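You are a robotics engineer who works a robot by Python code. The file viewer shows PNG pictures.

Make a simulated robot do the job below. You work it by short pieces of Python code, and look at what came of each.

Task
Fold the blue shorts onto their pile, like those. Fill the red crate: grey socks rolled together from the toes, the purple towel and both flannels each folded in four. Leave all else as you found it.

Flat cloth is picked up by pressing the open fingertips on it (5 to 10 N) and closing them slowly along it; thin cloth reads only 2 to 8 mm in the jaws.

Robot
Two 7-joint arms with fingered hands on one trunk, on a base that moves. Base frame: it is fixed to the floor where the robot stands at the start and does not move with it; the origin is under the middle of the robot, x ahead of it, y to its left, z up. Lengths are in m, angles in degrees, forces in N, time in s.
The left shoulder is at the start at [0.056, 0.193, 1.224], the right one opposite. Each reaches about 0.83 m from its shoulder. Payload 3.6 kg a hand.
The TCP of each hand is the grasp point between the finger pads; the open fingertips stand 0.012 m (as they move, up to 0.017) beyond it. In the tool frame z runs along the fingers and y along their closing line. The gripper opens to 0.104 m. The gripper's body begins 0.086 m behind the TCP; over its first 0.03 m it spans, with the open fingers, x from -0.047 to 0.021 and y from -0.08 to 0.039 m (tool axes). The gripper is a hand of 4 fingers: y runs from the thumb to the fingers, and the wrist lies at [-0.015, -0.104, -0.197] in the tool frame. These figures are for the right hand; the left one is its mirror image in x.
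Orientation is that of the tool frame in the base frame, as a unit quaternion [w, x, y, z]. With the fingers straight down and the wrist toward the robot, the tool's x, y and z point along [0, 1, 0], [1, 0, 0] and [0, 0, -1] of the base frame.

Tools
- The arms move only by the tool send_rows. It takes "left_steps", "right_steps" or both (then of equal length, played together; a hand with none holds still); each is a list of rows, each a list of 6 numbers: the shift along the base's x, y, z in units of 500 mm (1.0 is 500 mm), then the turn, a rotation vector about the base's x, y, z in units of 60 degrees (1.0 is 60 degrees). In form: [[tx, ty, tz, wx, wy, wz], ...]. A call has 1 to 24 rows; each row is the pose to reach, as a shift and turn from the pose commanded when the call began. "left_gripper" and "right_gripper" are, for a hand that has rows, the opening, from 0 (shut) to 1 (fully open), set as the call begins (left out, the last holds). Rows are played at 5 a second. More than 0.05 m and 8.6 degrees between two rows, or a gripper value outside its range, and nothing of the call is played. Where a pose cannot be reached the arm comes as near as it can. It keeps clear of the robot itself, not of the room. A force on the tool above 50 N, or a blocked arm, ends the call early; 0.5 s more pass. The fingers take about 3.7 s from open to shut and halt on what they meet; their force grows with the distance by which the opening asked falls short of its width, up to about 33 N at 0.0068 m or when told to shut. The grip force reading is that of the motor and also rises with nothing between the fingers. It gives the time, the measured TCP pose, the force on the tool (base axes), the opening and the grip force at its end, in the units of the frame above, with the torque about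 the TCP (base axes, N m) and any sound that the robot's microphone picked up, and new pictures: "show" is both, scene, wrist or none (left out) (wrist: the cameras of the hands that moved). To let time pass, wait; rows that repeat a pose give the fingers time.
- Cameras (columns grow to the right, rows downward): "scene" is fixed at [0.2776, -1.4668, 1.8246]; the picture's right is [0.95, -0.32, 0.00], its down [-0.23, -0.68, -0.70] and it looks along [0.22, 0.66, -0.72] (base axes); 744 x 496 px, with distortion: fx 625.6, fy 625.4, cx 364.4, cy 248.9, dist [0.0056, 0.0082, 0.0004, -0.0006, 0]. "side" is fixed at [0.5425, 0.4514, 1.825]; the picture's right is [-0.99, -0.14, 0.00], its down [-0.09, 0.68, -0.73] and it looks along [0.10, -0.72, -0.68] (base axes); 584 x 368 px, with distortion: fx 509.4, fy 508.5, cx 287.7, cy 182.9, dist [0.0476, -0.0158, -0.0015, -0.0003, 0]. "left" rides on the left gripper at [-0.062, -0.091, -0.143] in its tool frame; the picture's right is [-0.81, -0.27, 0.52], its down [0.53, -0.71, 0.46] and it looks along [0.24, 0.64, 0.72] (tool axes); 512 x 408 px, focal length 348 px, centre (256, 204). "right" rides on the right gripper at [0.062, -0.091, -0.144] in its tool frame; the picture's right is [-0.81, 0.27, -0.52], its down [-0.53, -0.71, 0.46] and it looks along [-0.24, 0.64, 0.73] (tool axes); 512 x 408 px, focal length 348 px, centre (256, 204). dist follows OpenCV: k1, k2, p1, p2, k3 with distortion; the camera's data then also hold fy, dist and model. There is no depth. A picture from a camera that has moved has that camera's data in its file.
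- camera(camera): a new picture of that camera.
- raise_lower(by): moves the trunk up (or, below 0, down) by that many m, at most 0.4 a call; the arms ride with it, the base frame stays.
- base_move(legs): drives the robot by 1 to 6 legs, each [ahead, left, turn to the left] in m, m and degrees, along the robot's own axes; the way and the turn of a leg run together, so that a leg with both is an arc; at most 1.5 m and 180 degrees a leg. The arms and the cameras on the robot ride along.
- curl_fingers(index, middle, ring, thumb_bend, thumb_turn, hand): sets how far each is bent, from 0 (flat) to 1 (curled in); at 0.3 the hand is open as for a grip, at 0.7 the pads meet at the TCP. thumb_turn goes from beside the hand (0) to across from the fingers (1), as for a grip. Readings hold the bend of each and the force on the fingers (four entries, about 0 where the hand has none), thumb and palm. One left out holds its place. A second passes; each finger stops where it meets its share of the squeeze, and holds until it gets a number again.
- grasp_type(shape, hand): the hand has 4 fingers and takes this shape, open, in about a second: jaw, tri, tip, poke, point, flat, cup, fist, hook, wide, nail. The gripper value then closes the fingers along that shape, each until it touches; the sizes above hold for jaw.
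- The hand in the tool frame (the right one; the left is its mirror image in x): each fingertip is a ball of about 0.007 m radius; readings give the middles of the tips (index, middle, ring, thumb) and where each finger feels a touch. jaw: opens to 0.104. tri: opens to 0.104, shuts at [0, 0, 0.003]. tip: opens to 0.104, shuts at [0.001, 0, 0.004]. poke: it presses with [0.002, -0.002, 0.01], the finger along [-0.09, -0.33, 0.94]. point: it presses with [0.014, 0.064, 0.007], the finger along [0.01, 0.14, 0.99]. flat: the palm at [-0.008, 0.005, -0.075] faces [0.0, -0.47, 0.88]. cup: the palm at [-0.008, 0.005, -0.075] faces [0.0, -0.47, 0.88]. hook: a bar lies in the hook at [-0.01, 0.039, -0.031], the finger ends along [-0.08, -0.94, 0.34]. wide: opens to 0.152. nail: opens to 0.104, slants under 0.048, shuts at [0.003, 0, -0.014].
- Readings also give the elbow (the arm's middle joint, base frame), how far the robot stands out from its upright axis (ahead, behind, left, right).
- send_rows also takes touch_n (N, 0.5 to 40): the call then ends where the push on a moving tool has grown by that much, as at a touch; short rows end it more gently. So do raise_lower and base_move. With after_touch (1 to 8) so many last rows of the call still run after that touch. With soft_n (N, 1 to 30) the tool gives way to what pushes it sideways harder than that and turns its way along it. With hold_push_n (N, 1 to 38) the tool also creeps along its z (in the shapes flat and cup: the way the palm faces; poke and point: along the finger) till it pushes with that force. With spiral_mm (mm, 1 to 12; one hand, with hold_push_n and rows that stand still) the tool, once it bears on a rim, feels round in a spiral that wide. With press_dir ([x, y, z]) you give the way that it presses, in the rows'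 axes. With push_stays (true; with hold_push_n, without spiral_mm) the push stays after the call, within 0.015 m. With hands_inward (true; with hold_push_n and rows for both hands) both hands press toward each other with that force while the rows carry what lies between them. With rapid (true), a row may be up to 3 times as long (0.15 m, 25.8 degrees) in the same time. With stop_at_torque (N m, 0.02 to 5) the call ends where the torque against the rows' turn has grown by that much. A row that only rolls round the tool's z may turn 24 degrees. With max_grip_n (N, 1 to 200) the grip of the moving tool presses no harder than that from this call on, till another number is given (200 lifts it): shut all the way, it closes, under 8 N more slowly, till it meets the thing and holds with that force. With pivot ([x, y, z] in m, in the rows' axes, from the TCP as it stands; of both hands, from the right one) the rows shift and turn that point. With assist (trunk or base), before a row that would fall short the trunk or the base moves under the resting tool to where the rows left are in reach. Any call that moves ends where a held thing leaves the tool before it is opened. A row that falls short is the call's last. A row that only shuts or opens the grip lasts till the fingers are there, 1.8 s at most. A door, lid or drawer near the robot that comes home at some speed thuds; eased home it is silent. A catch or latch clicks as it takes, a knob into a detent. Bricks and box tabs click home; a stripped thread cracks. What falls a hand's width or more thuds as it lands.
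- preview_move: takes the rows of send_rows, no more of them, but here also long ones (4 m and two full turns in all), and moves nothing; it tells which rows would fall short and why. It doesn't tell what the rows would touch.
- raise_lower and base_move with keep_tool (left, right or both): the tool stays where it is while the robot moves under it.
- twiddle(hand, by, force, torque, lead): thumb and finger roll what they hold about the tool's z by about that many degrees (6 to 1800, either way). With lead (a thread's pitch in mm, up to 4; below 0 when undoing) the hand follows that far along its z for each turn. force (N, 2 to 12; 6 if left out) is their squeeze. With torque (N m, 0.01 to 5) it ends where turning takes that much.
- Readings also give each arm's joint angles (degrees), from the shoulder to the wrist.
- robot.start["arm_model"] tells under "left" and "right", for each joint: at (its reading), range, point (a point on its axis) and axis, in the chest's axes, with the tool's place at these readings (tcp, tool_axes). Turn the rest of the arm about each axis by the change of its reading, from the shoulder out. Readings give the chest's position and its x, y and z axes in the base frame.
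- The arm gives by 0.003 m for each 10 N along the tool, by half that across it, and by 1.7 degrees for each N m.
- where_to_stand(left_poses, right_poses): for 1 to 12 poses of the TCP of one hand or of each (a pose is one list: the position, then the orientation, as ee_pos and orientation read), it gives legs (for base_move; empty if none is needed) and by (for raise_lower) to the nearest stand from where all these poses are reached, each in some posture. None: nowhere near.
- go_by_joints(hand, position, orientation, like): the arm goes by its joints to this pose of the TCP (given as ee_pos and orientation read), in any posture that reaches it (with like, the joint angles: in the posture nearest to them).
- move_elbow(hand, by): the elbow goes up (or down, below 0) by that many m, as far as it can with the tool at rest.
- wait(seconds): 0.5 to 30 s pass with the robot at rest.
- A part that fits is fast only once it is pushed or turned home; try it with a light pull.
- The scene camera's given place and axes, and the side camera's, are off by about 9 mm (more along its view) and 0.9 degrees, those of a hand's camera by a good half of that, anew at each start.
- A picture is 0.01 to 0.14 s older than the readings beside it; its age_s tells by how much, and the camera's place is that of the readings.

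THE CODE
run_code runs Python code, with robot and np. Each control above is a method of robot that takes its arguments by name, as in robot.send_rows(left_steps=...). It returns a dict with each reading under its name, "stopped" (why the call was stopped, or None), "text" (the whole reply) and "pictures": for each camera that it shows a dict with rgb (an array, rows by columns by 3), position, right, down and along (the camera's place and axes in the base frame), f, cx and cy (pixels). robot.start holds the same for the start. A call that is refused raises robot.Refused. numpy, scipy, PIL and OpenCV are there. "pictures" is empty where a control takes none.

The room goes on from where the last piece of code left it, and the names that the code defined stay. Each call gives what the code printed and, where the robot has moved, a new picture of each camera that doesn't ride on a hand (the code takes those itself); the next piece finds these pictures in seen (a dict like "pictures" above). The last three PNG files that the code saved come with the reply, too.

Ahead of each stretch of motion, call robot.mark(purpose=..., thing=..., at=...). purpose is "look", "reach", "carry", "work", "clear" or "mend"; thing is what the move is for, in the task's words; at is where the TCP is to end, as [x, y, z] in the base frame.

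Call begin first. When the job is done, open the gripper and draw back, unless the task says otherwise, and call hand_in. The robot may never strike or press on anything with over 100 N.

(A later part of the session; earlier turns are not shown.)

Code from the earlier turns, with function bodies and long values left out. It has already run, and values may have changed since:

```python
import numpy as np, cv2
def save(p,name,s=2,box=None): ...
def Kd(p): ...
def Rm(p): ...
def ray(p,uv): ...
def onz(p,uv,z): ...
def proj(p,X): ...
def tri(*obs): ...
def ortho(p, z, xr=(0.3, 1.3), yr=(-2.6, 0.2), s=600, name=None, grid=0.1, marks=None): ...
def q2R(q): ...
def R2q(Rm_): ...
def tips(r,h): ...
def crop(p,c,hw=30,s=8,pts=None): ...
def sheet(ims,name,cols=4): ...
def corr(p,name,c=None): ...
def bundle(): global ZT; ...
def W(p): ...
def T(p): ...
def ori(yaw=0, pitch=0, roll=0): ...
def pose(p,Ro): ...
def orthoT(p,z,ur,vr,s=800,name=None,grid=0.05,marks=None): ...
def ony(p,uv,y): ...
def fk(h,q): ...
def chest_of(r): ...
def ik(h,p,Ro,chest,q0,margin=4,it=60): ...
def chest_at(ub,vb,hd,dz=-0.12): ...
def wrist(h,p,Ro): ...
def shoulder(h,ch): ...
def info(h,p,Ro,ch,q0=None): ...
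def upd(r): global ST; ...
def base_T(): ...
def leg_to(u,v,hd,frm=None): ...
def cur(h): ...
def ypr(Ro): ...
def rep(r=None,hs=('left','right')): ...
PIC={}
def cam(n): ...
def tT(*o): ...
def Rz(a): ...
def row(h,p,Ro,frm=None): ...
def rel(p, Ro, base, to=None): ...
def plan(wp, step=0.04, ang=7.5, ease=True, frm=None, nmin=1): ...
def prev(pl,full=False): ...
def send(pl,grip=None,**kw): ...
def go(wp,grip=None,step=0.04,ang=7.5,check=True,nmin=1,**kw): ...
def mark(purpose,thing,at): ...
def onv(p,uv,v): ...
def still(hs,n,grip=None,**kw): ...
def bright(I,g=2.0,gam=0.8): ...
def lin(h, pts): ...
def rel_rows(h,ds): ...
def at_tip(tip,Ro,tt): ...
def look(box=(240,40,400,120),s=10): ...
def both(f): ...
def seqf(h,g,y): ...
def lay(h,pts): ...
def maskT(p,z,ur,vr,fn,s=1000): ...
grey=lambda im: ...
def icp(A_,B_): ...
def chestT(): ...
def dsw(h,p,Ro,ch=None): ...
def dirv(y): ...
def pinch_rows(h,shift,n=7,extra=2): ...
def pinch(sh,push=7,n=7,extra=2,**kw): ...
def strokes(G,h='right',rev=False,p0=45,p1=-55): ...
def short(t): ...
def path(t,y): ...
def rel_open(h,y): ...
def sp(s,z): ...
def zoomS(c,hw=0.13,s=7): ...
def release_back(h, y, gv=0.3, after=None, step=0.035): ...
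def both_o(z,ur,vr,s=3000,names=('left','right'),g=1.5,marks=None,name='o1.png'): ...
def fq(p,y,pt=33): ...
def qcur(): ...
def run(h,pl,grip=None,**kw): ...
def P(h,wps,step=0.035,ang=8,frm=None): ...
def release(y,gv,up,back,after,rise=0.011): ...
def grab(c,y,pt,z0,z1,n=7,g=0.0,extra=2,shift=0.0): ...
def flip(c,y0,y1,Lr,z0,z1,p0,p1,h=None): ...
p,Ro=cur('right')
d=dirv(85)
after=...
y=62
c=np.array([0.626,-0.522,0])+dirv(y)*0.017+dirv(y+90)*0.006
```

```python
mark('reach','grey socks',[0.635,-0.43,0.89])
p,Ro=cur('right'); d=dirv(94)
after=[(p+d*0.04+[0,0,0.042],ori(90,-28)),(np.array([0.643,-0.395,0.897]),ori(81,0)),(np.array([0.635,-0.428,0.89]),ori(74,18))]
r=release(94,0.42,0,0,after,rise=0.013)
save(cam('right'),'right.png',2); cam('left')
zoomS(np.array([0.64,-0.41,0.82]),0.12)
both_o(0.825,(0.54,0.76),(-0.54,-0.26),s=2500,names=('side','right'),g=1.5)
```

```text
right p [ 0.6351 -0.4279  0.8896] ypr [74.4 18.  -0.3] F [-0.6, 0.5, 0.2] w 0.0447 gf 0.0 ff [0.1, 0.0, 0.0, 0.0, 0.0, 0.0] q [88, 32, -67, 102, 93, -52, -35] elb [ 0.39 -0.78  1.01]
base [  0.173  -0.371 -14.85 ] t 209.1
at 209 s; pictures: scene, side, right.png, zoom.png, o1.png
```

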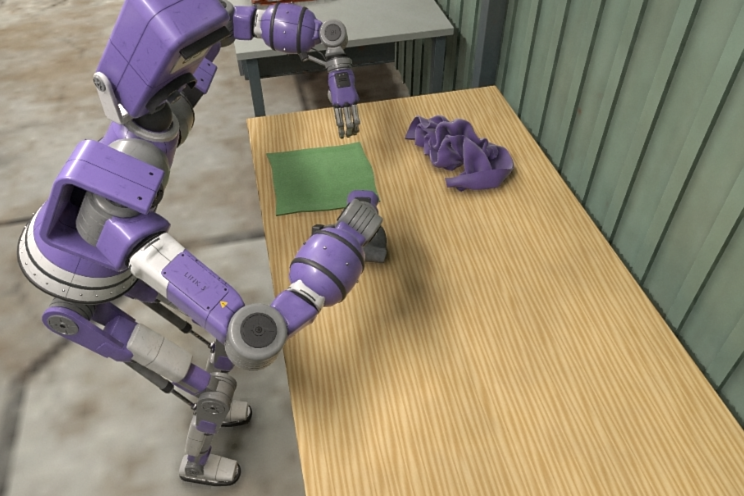

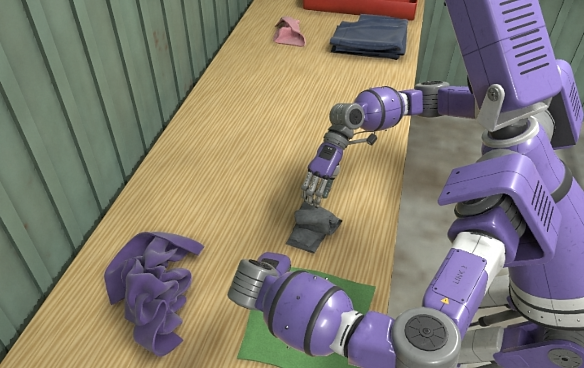

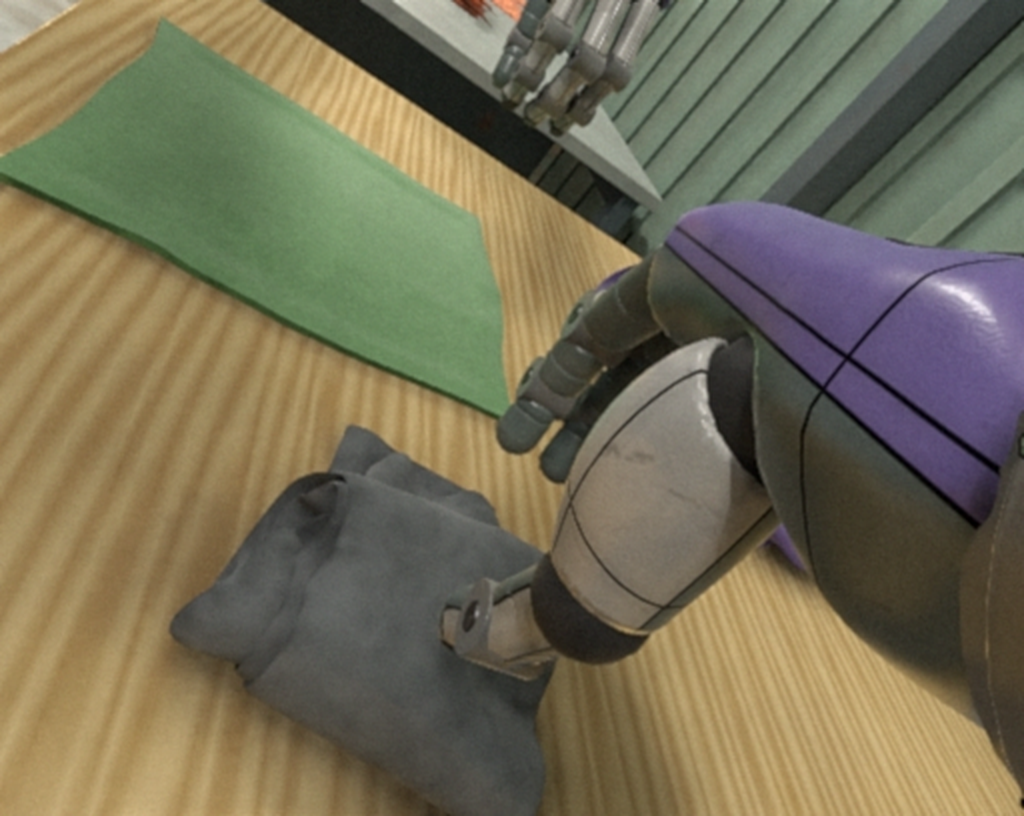

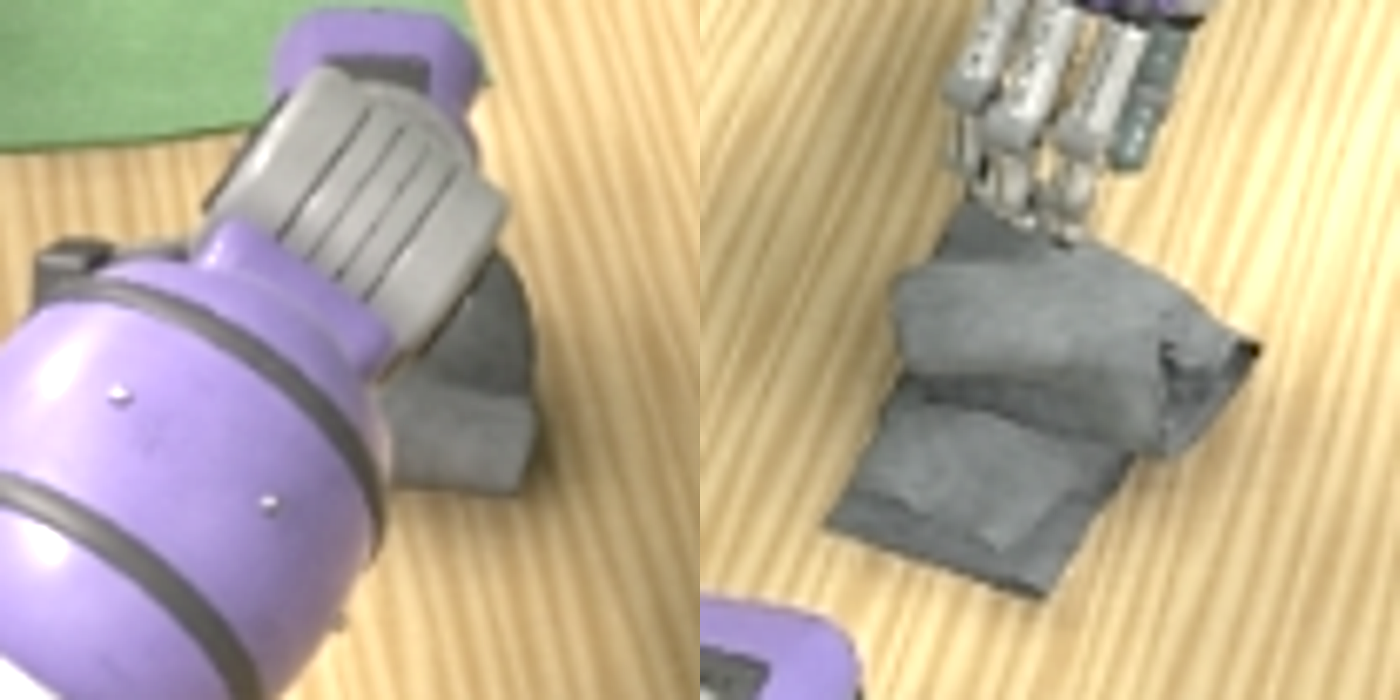

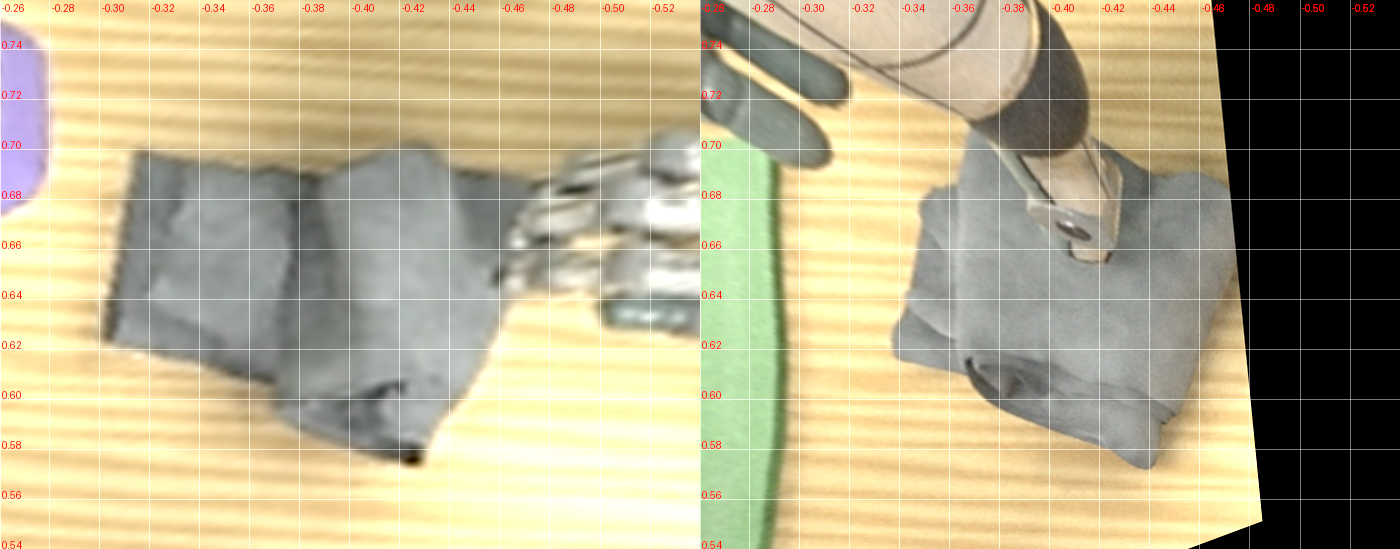

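```python
y=72
c=np.array([0.635,-0.462,0])+dirv(y)*0.019+dirv(y+90)*0.006
print(c)
for (y1,p1) in ((92,-42),(88,-40),(85,-38)):
    e=np.r_[(c+dirv((y+y1)/2)*0.116)[:2],0.84]
    print(y1,p1,e.round(3),prev(plan({'right':[(e+[0,0,0.02],ori(y1,p1)),(e+dirv(y1)*0.04+[0,0,0.02],ori(y1,p1))]}))[:250])
```

```text
[ 0.6352 -0.4421  0.    ]
92 -42 [ 0.651 -0.327  0.84 ] right hand would fall short: row 10, 11 (row 10: joint 2 at its end (1 is at the shoulder); short by 0.012 m and 1.0 degrees; no clear posture reaches the last pose from here; it does with the base 0.071 m ahead and 0.071 to the left; it does with th
88 -40 [ 0.655 -0.328  0.84 ] right hand would fall short: row 9, 10 (row 9: joint 2 at its end (1 is at the shoulder); short by 0.008 m and 1.0 degrees; no clear posture reaches the last pose from here; it does with the base 0.071 m ahead and 0.071 to the left; it does with the 
85 -38 [ 0.658 -0.328  0.84 ] right hand would fall short: row 9, 10 (row 9: joint 2 at its end (1 is at the shoulder); short by 0.005 m and 1.0 degrees; no clear posture reaches the last pose from here; it does with the base 0.1 m ahead and 0.0 to the left; it does with the tool
at 209 s; pictures: scene, side
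```

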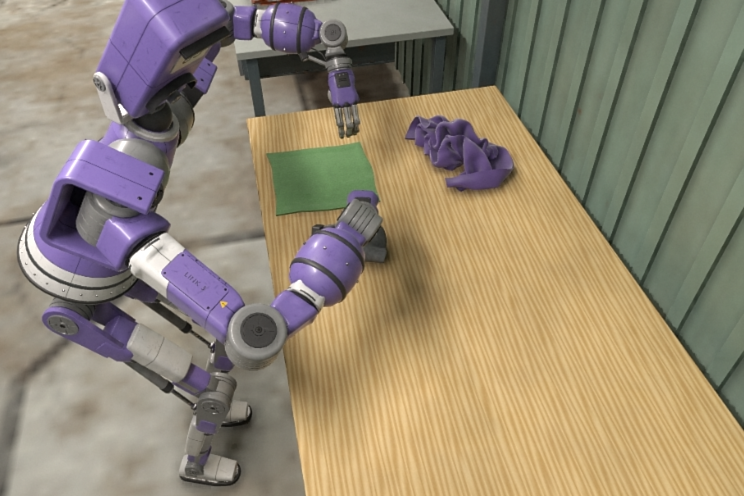

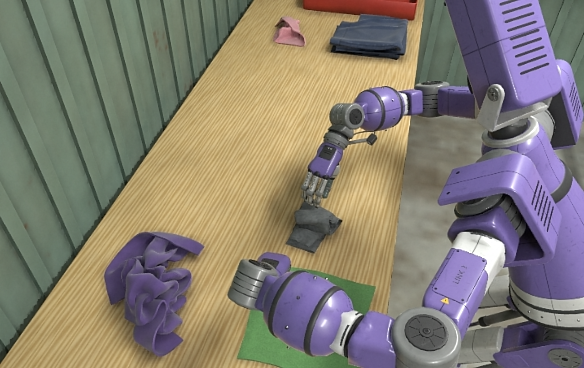

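```python
def flip_pl(c,y0,y1,Lr,z0,z1,p0,p1,h,frm):
    ym=(y0+y1)/2; d=dirv(ym); w=[]
    for k,a in enumerate((40,90,140,180)):
        f=(k+1)/4; x=Lr*(1-np.cos(np.radians(a))); z=z0+(z1-z0)*f+h*np.sin(np.radians(a))*0.9
        w.append((np.r_[(c+d*x)[:2],z],ori(y0+(y1-y0)*f,p0+(p1-p0)*f)))
    return P('right',w,0.014,7,frm)
for (y1,p1) in ((90,-38),(88,-36),(85,-34)):
    f0=(np.r_[c[:2],0.8175],ori(72,20))
    pl=flip_pl(c,72,y1,0.057,0.8175,0.838,20,p1,0.05,f0)
    e=pl[-1][0]; d=dirv(y1)
    relp=[(e+d*a+[0,0,z],ori(y1,p1+dp)) for a,z,dp in ((0.004,0.012,0),(0.014,0.014,2),(0.027,0.018,5),(0.036,0.03,9))]
    print(y1,p1,e.round(3),prev({'right':[f0]+pl+relp})[:250])
```

```text
90 -38 [ 0.653 -0.329  0.838] every row is in reach
88 -36 [ 0.655 -0.33   0.838] every row is in reach
85 -34 [ 0.658 -0.33   0.838] every row is in reach
at 209 s; pictures: scene, side
```

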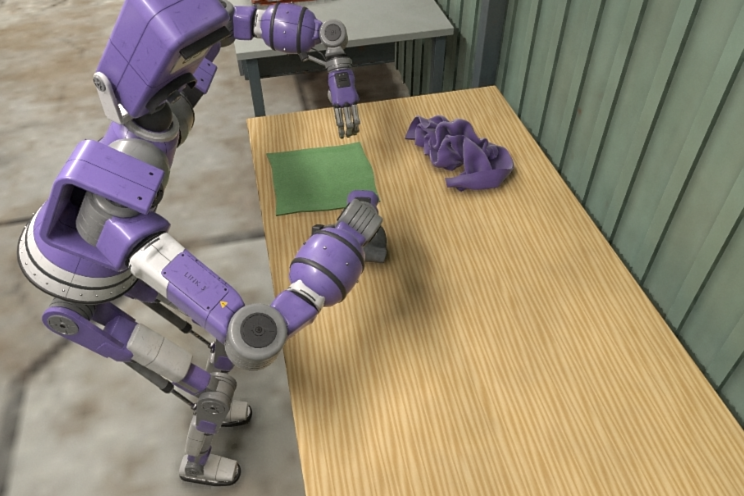

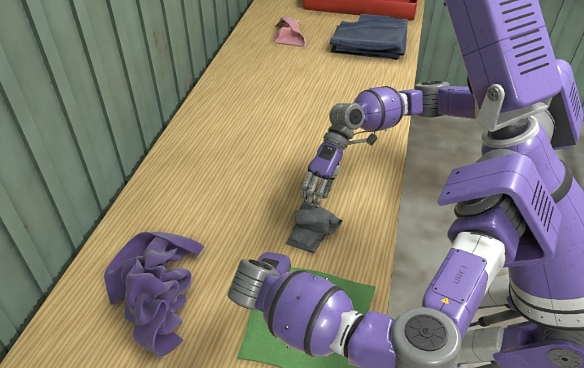

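```python
y=72
mark('reach','grey socks',[c[0],c[1],0.825])
r=run('right',P('right',[(np.r_[c[:2]-dirv(y)[:2]*0.004,0.855],ori(y+1,20)),(np.r_[c[:2],0.8255],ori(y,20))],0.02,7.5),0.56)
save(cam('right'),'right0.png',2)
mark('work','grey socks',[0.653,-0.329,0.838])
r=grab(c,y,20,0.825,0.818,n=10,extra=2)
save(cam('right'),'right.png',2); zoomS(np.array([0.64,-0.41,0.82]),0.12)
```

```text
right p [ 0.6349 -0.4415  0.8257] ypr [71.7 20.   0.3] F [-0.9, 0.0, 0.3] w 0.0575 gf 0.1 ff [0.0, 0.0, 0.1, 0.0, 0.0, 0.0] q [80, 33, -66, 98, 93, -46, -44] elb [ 0.37 -0.78  0.97]
base [  0.173  -0.371 -14.85 ] t 210.5 
right p [ 0.6354 -0.4412  0.8211] ypr [72.3 20.4 -0.3] F [-0.3, 1.7, 6.9] w 0.0043 gf 33.5 ff [0.1, 0.1, 0.0, 0.1, 0.1, 0.0] q [79, 33, -66, 97, 94, -46, -46] elb [ 0.37 -0.78  0.97]
base [  0.173  -0.371 -14.85 ] t 213.4
at 214 s; pictures: scene, side, right0.png, right.png, zoom.png
```

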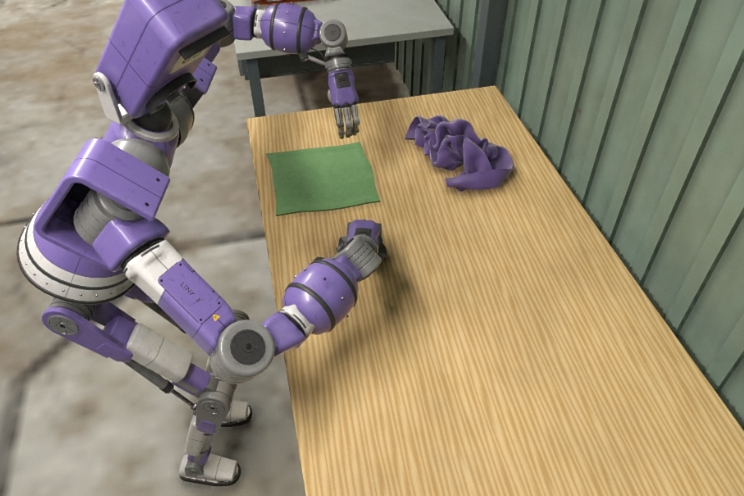

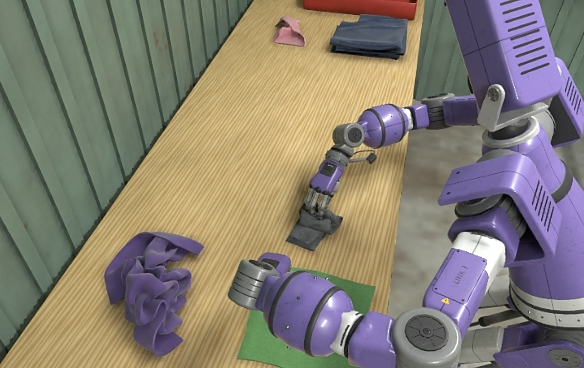

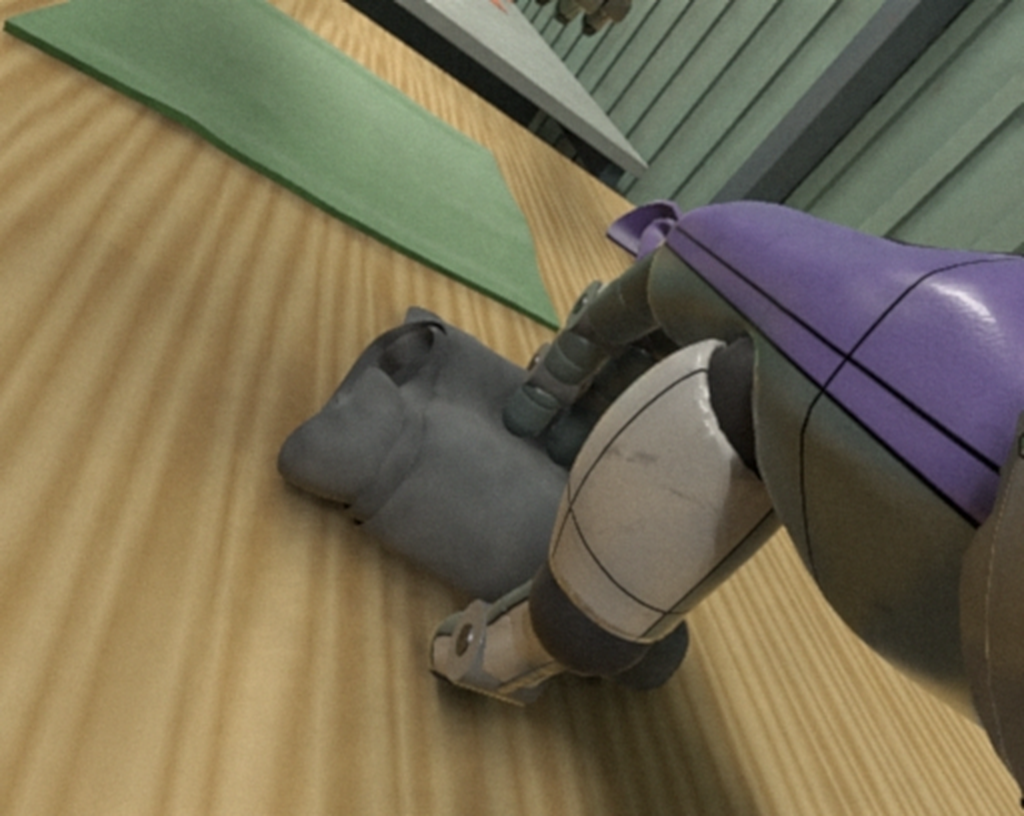

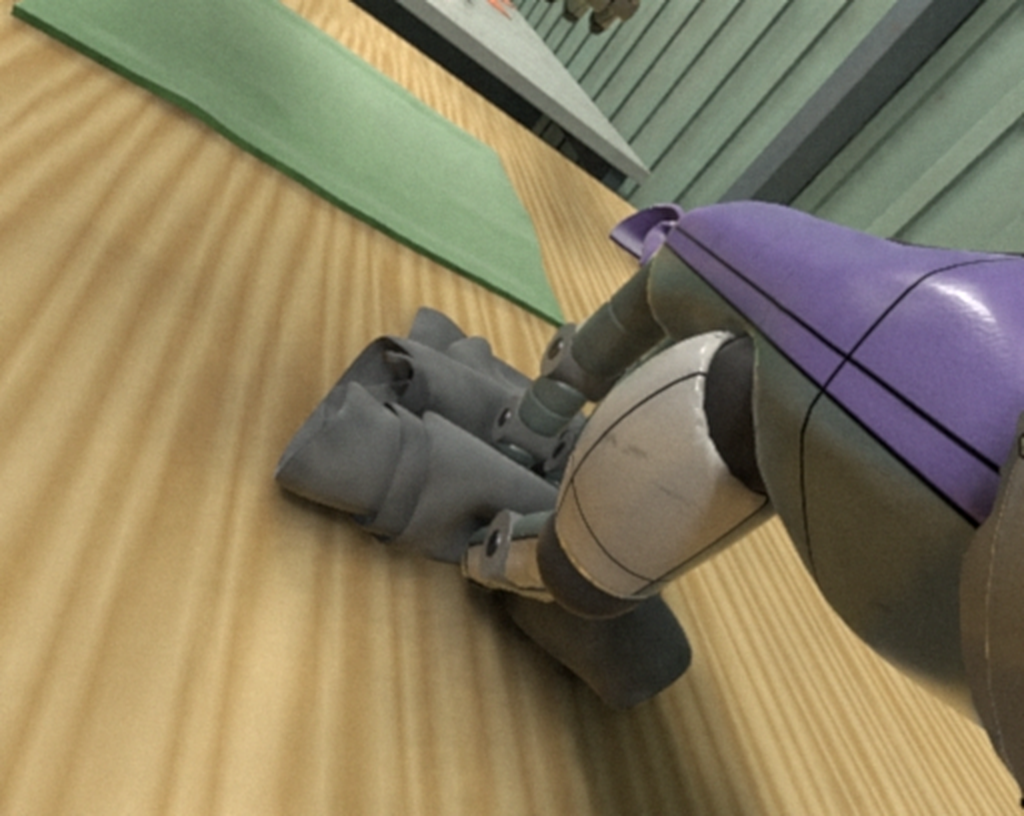

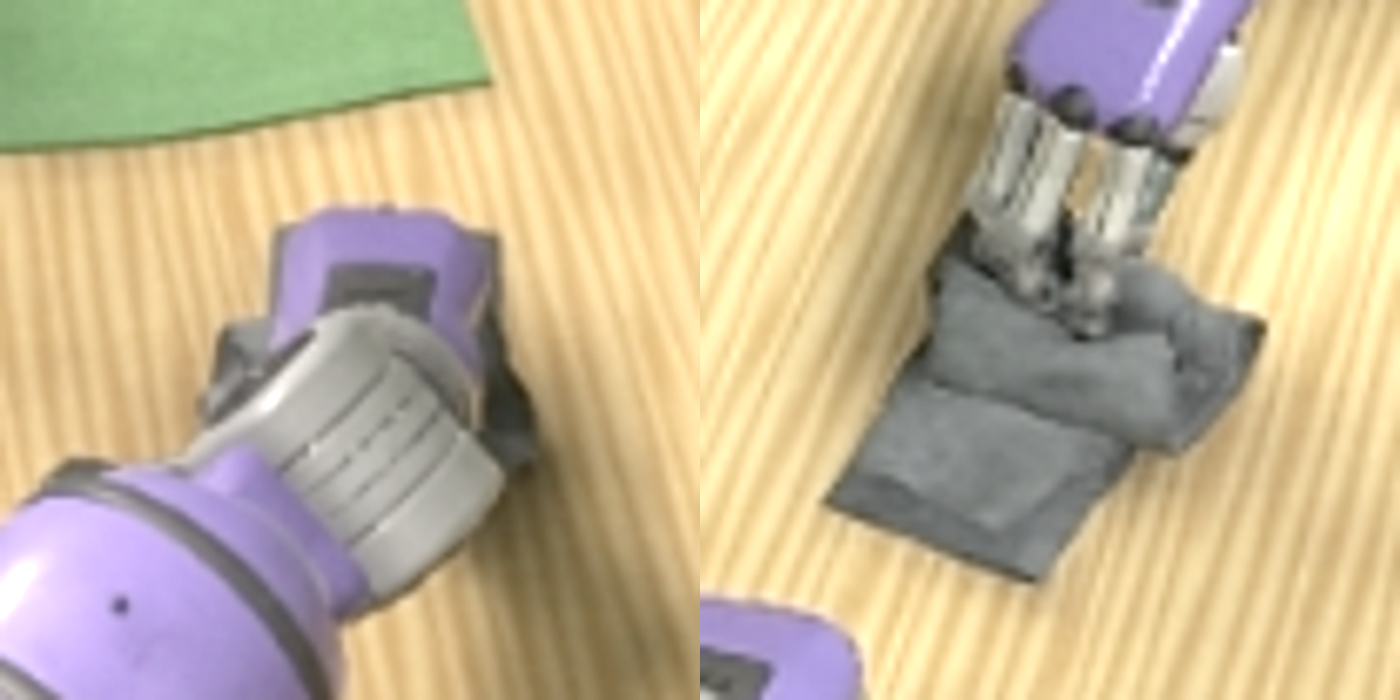

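```python
r=flip(c,72,88,0.055,0.818,0.839,20,-38,h=0.048)
save(cam('right'),'right.png',2); cam('left'); zoomS(np.array([0.65,-0.35,0.82]),0.12)
both_o(0.825,(0.54,0.76),(-0.48,-0.24),s=2500,names=('scene','right'),g=1.5)
```

```text
right p [ 0.6536 -0.3349  0.8357] ypr [ 87.6 -38.3  -0.1] F [-0.9, 0.4, 0.7] w 0.0 gf 33.3 ff [0.0, 0.0, 0.1, 0.0, 0.1, 0.0] q [108, -19, -91, 54, 78, -87, -29] elb [ 0.5  -0.53  1.08]
base [  0.173  -0.371 -14.85 ] t 217.3
at 218 s; pictures: scene, side, right.png, zoom.png, o1.png
```

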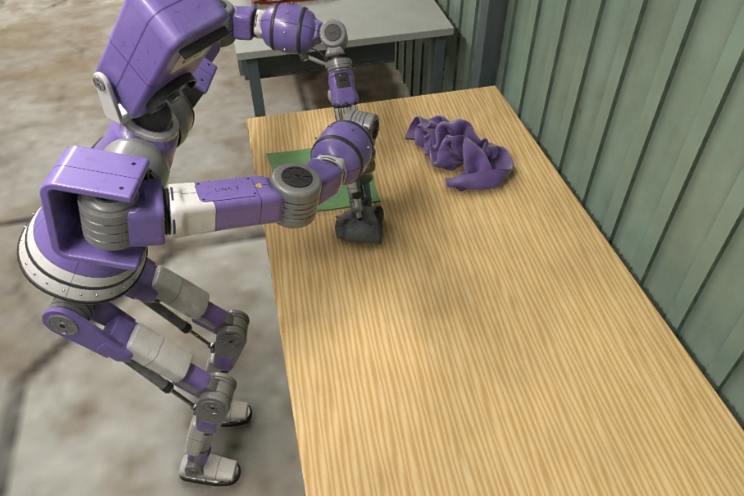

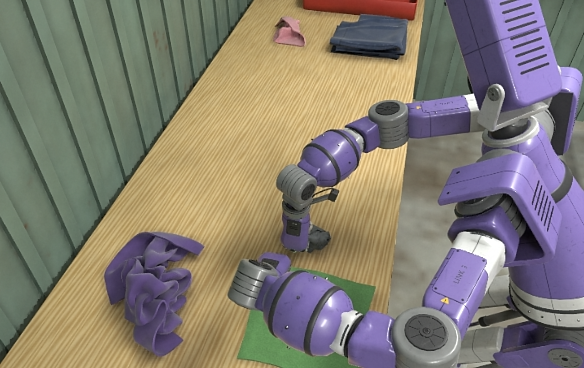

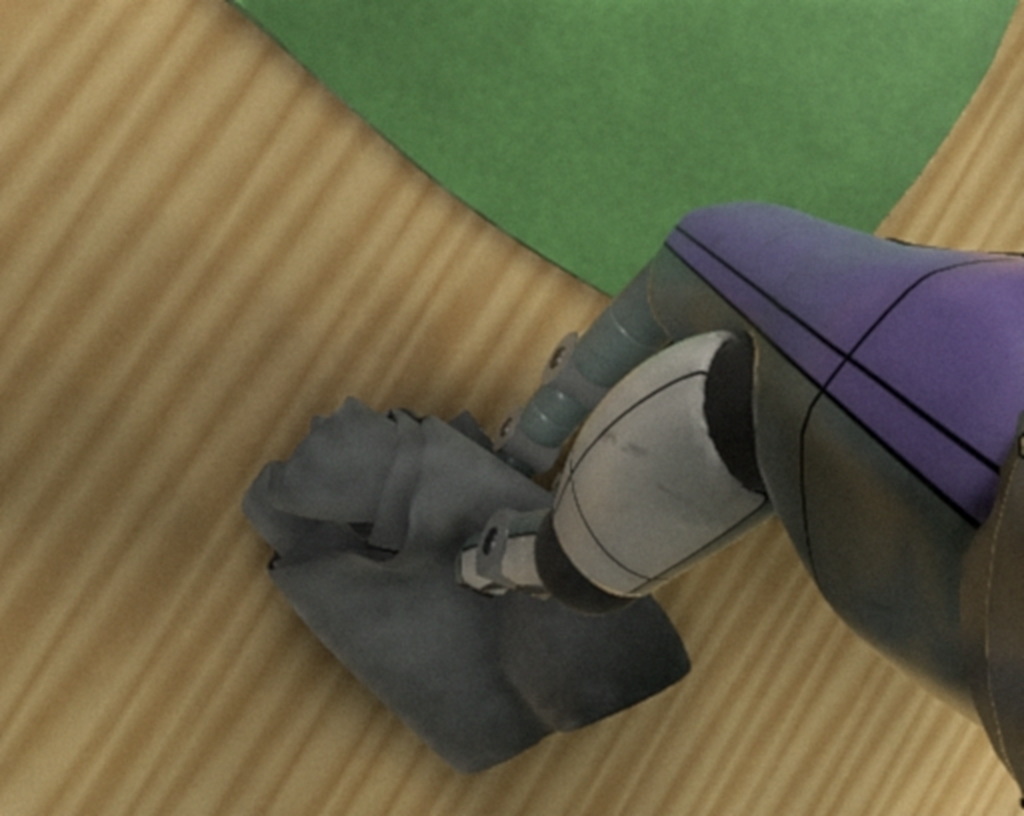

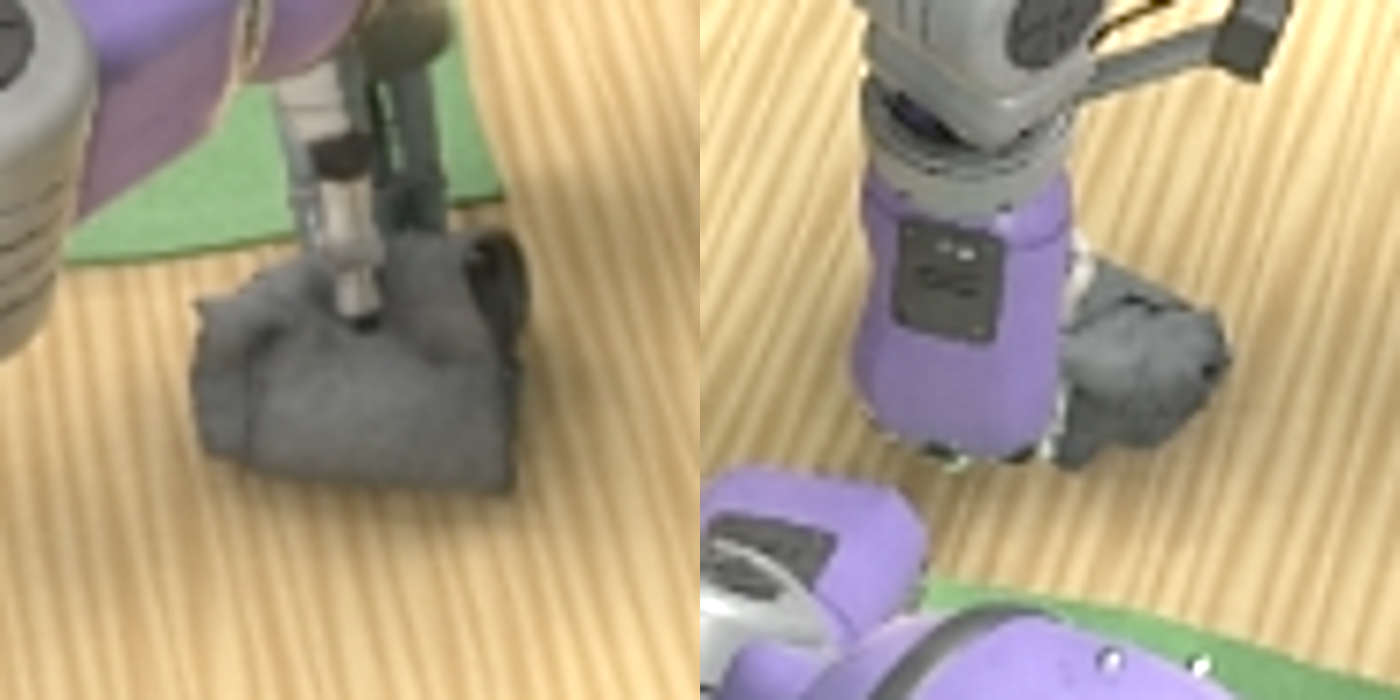

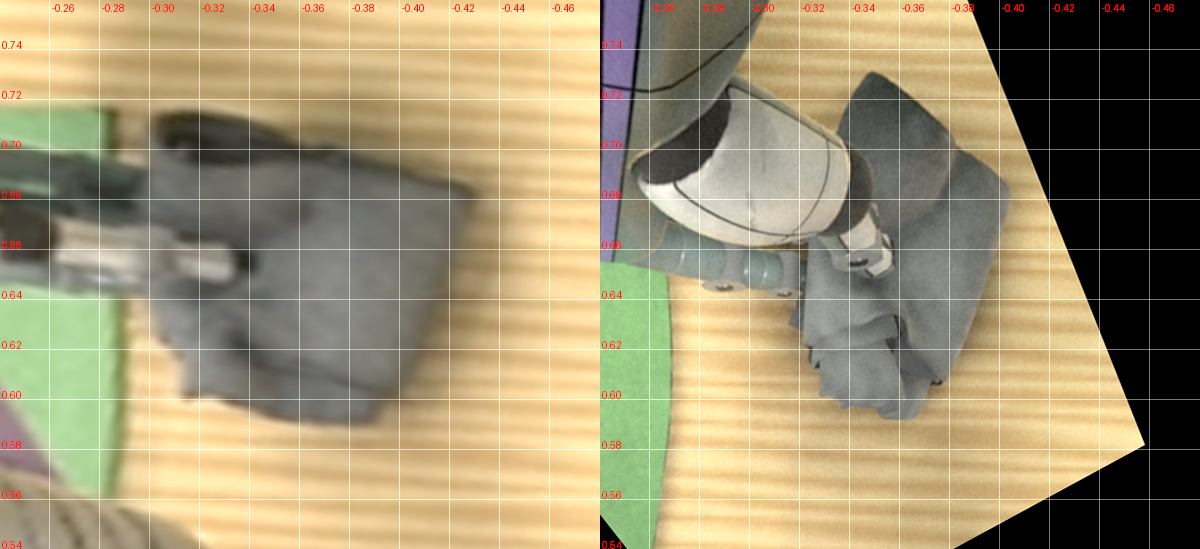

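```python
mark('reach','grey socks',[0.645,-0.355,0.895])
e,Ro=cur('right'); d=dirv(88)
p1=[(e+d*a+[0,0,z],ori(88,-38+dp)) for a,z,dp in ((0,0.004,0),(0.001,0.008,0),(0.004,0.012,0),(0.014,0.014,2),(0.027,0.018,5),(0.036,0.03,9))]
pl=p1+P('right',[(e+d*0.03+[0,0,0.055],ori(85,-18)),(np.array([0.645,-0.352,0.90]),ori(78,0))],0.035,8.3,p1[-1])
r=run('right',pl,0.8)
save(cam('right'),'right.png',2); cam('left'); zoomS(np.array([0.65,-0.35,0.82]),0.12)
both_o(0.825,(0.54,0.76),(-0.48,-0.24),s=2500,names=('left','right'),g=1.5)
```

```text
right p [ 0.645  -0.3522  0.9004] ypr [78.2 -0.2 -0.1] F [-0.9, 0.0, 0.1] w 0.0807 gf 0.1 ff [0.0, 0.0, 0.0, 0.0, 0.1, 0.1] q [105, 13, -79, 91, 87, -62, -19] elb [ 0.47 -0.69  1.07]
base [  0.173  -0.371 -14.85 ] t 220.3
at 220 s; pictures: scene, side, right.png, zoom.png, o1.png
```

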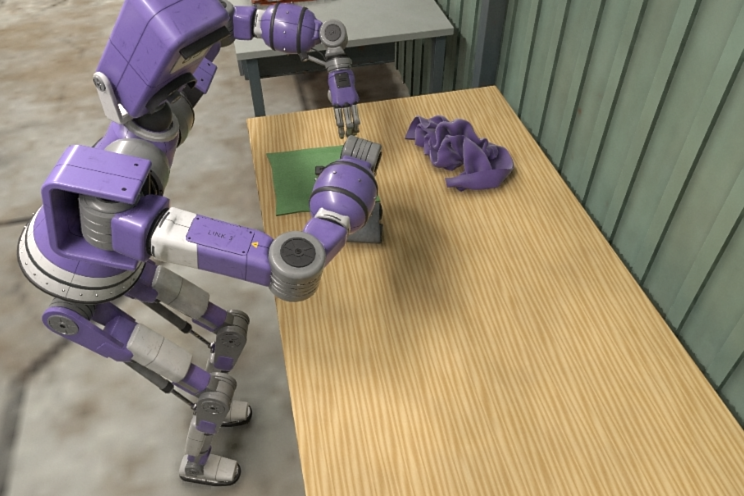

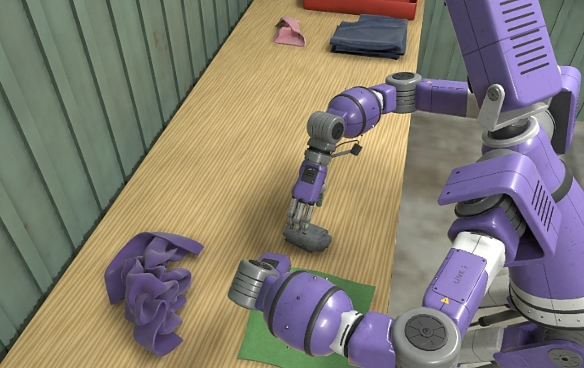

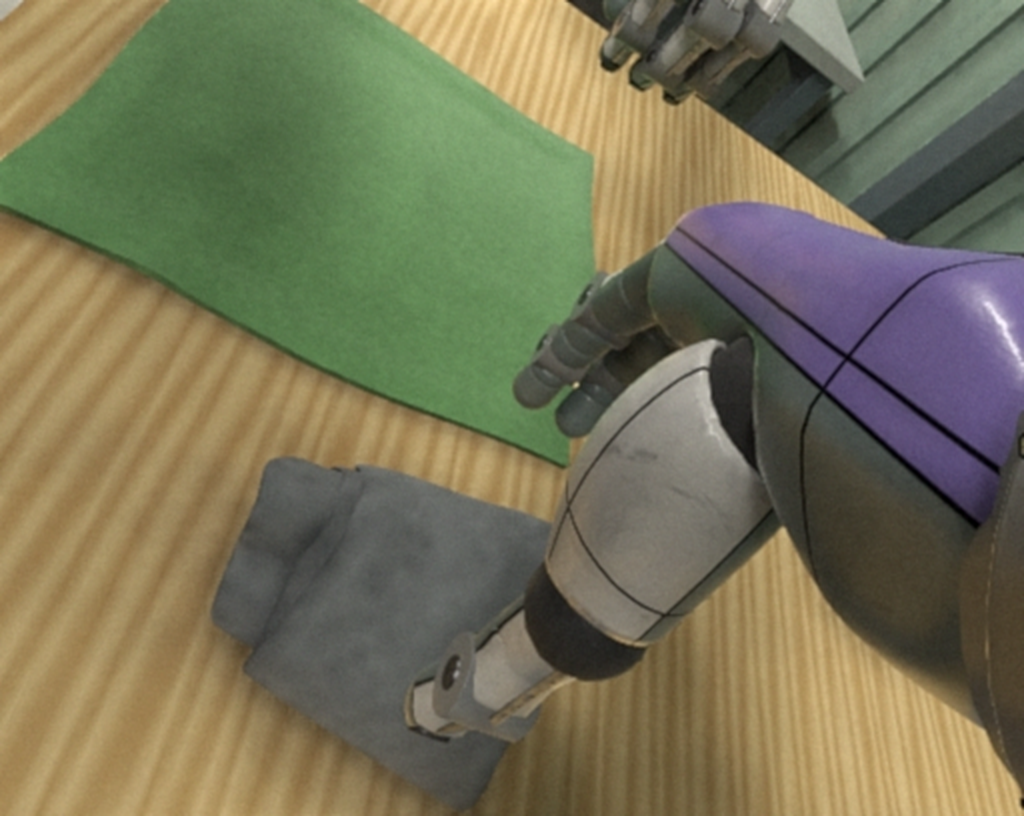

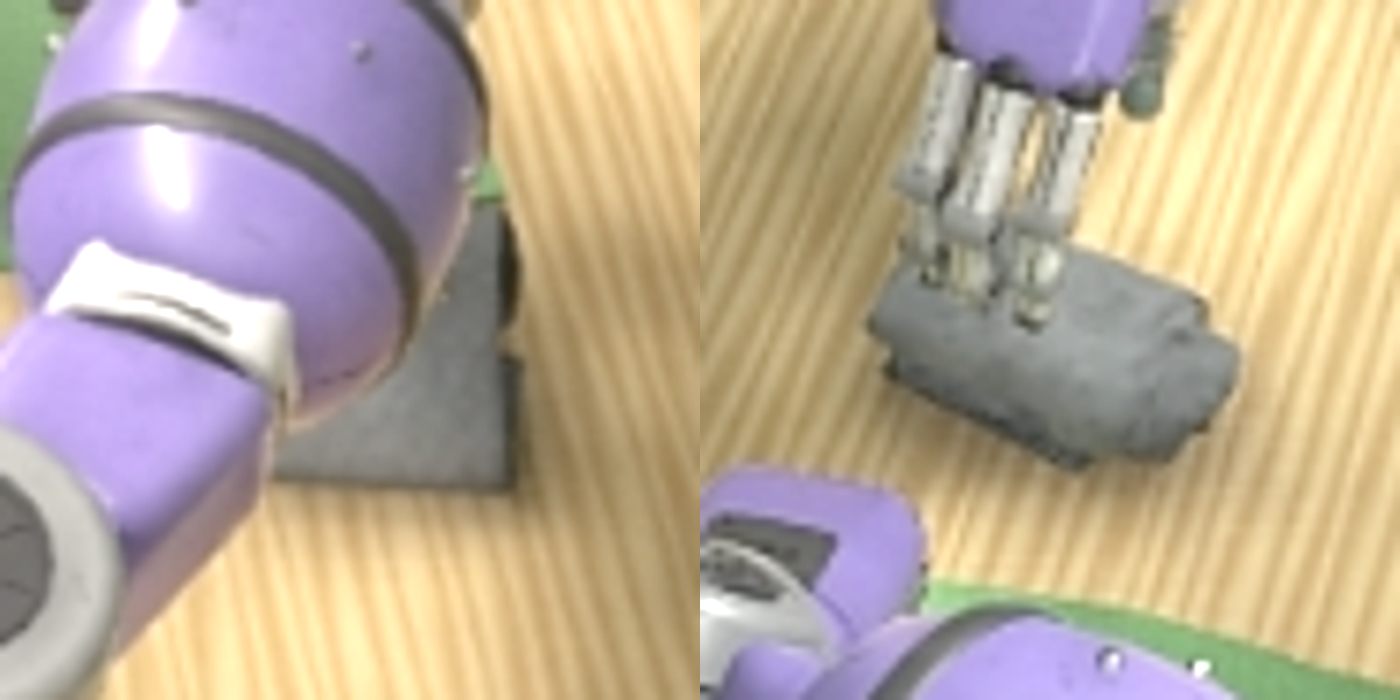

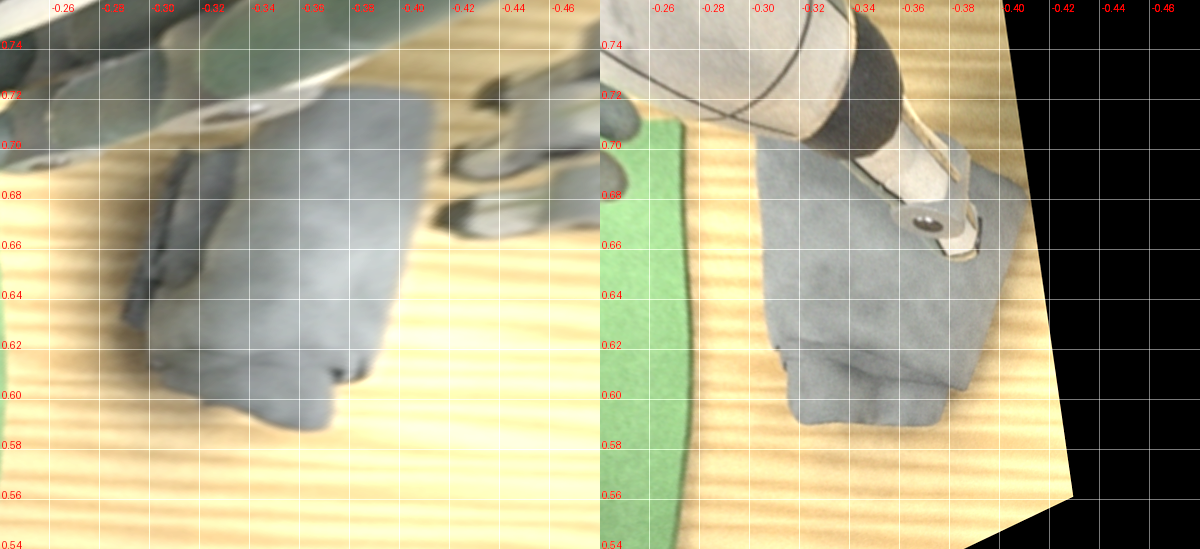

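```python
S_=cam('side'); L_=PIC['left']
print(T(onz(S_,(283+0,237),0.806)))
sheet([bright(orthoT(PIC[n],0.806,(0.54,0.76),(-0.48,-0.24),2500,grid=0.02),1.5) for n in ('left','side')],'o2.png',2)
save(L_,'left.png',2)
```

```text
[ 0.7146 -0.3498  0.806 ]
at 220 s; pictures: o2.png, left.png
```

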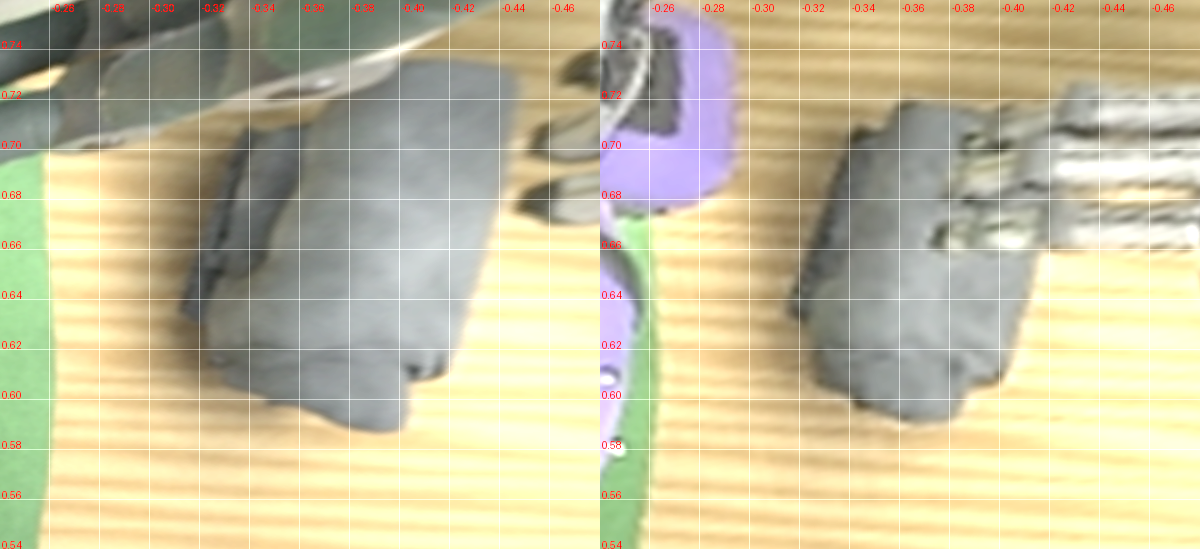

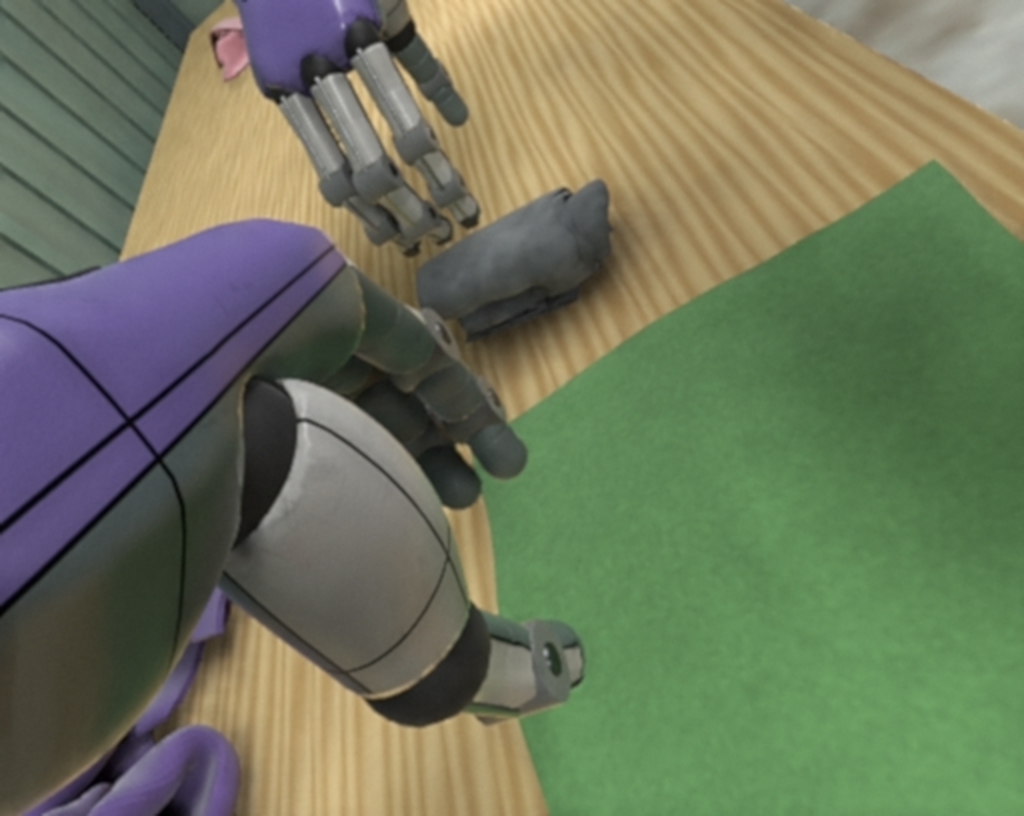

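```python
y=75; c=np.array([0.651,-0.3375,0])
mark('reach','grey socks',[c[0],c[1],0.827])
r=run('right',P('right',[(np.r_[c[:2]+dirv(y)[:2]*0.006,0.862],ori(y+1,-16)),(np.r_[c[:2],0.8275],ori(y,-20))],0.02,7.5),0.62)
save(cam('left'),'left0.png',2)
r=grab(c,y,-20,0.827,0.8175,n=11,extra=2)
save(cam('right'),'right.png',2); save(cam('left'),'left.png',2)
```

```text
right p [ 0.6512 -0.3374  0.827 ] ypr [ 74.7 -20.1   0.1] F [-1.0, 0.4, 0.4] w 0.0634 gf 0.1 ff [0.0, 0.0, 0.0, 0.0, 0.1, 0.0] q [107, -3, -91, 73, 82, -70, -14] elb [ 0.5  -0.61  1.07]
base [  0.173  -0.371 -14.85 ] t 221.8 
right p [ 0.6509 -0.338   0.8197] ypr [ 75.2 -20.2   0. ] F [-1.1, -0.9, 6.1] w 0.0006 gf 32.7 ff [0.0, 0.0, 0.0, 0.0, 0.1, 0.0] q [106, -3, -91, 73, 81, -69, -14] elb [ 0.5  -0.61  1.07]
base [  0.173  -0.371 -14.85 ] t 225.0
at 226 s; pictures: scene, side, left0.png, right.png, left.png
```

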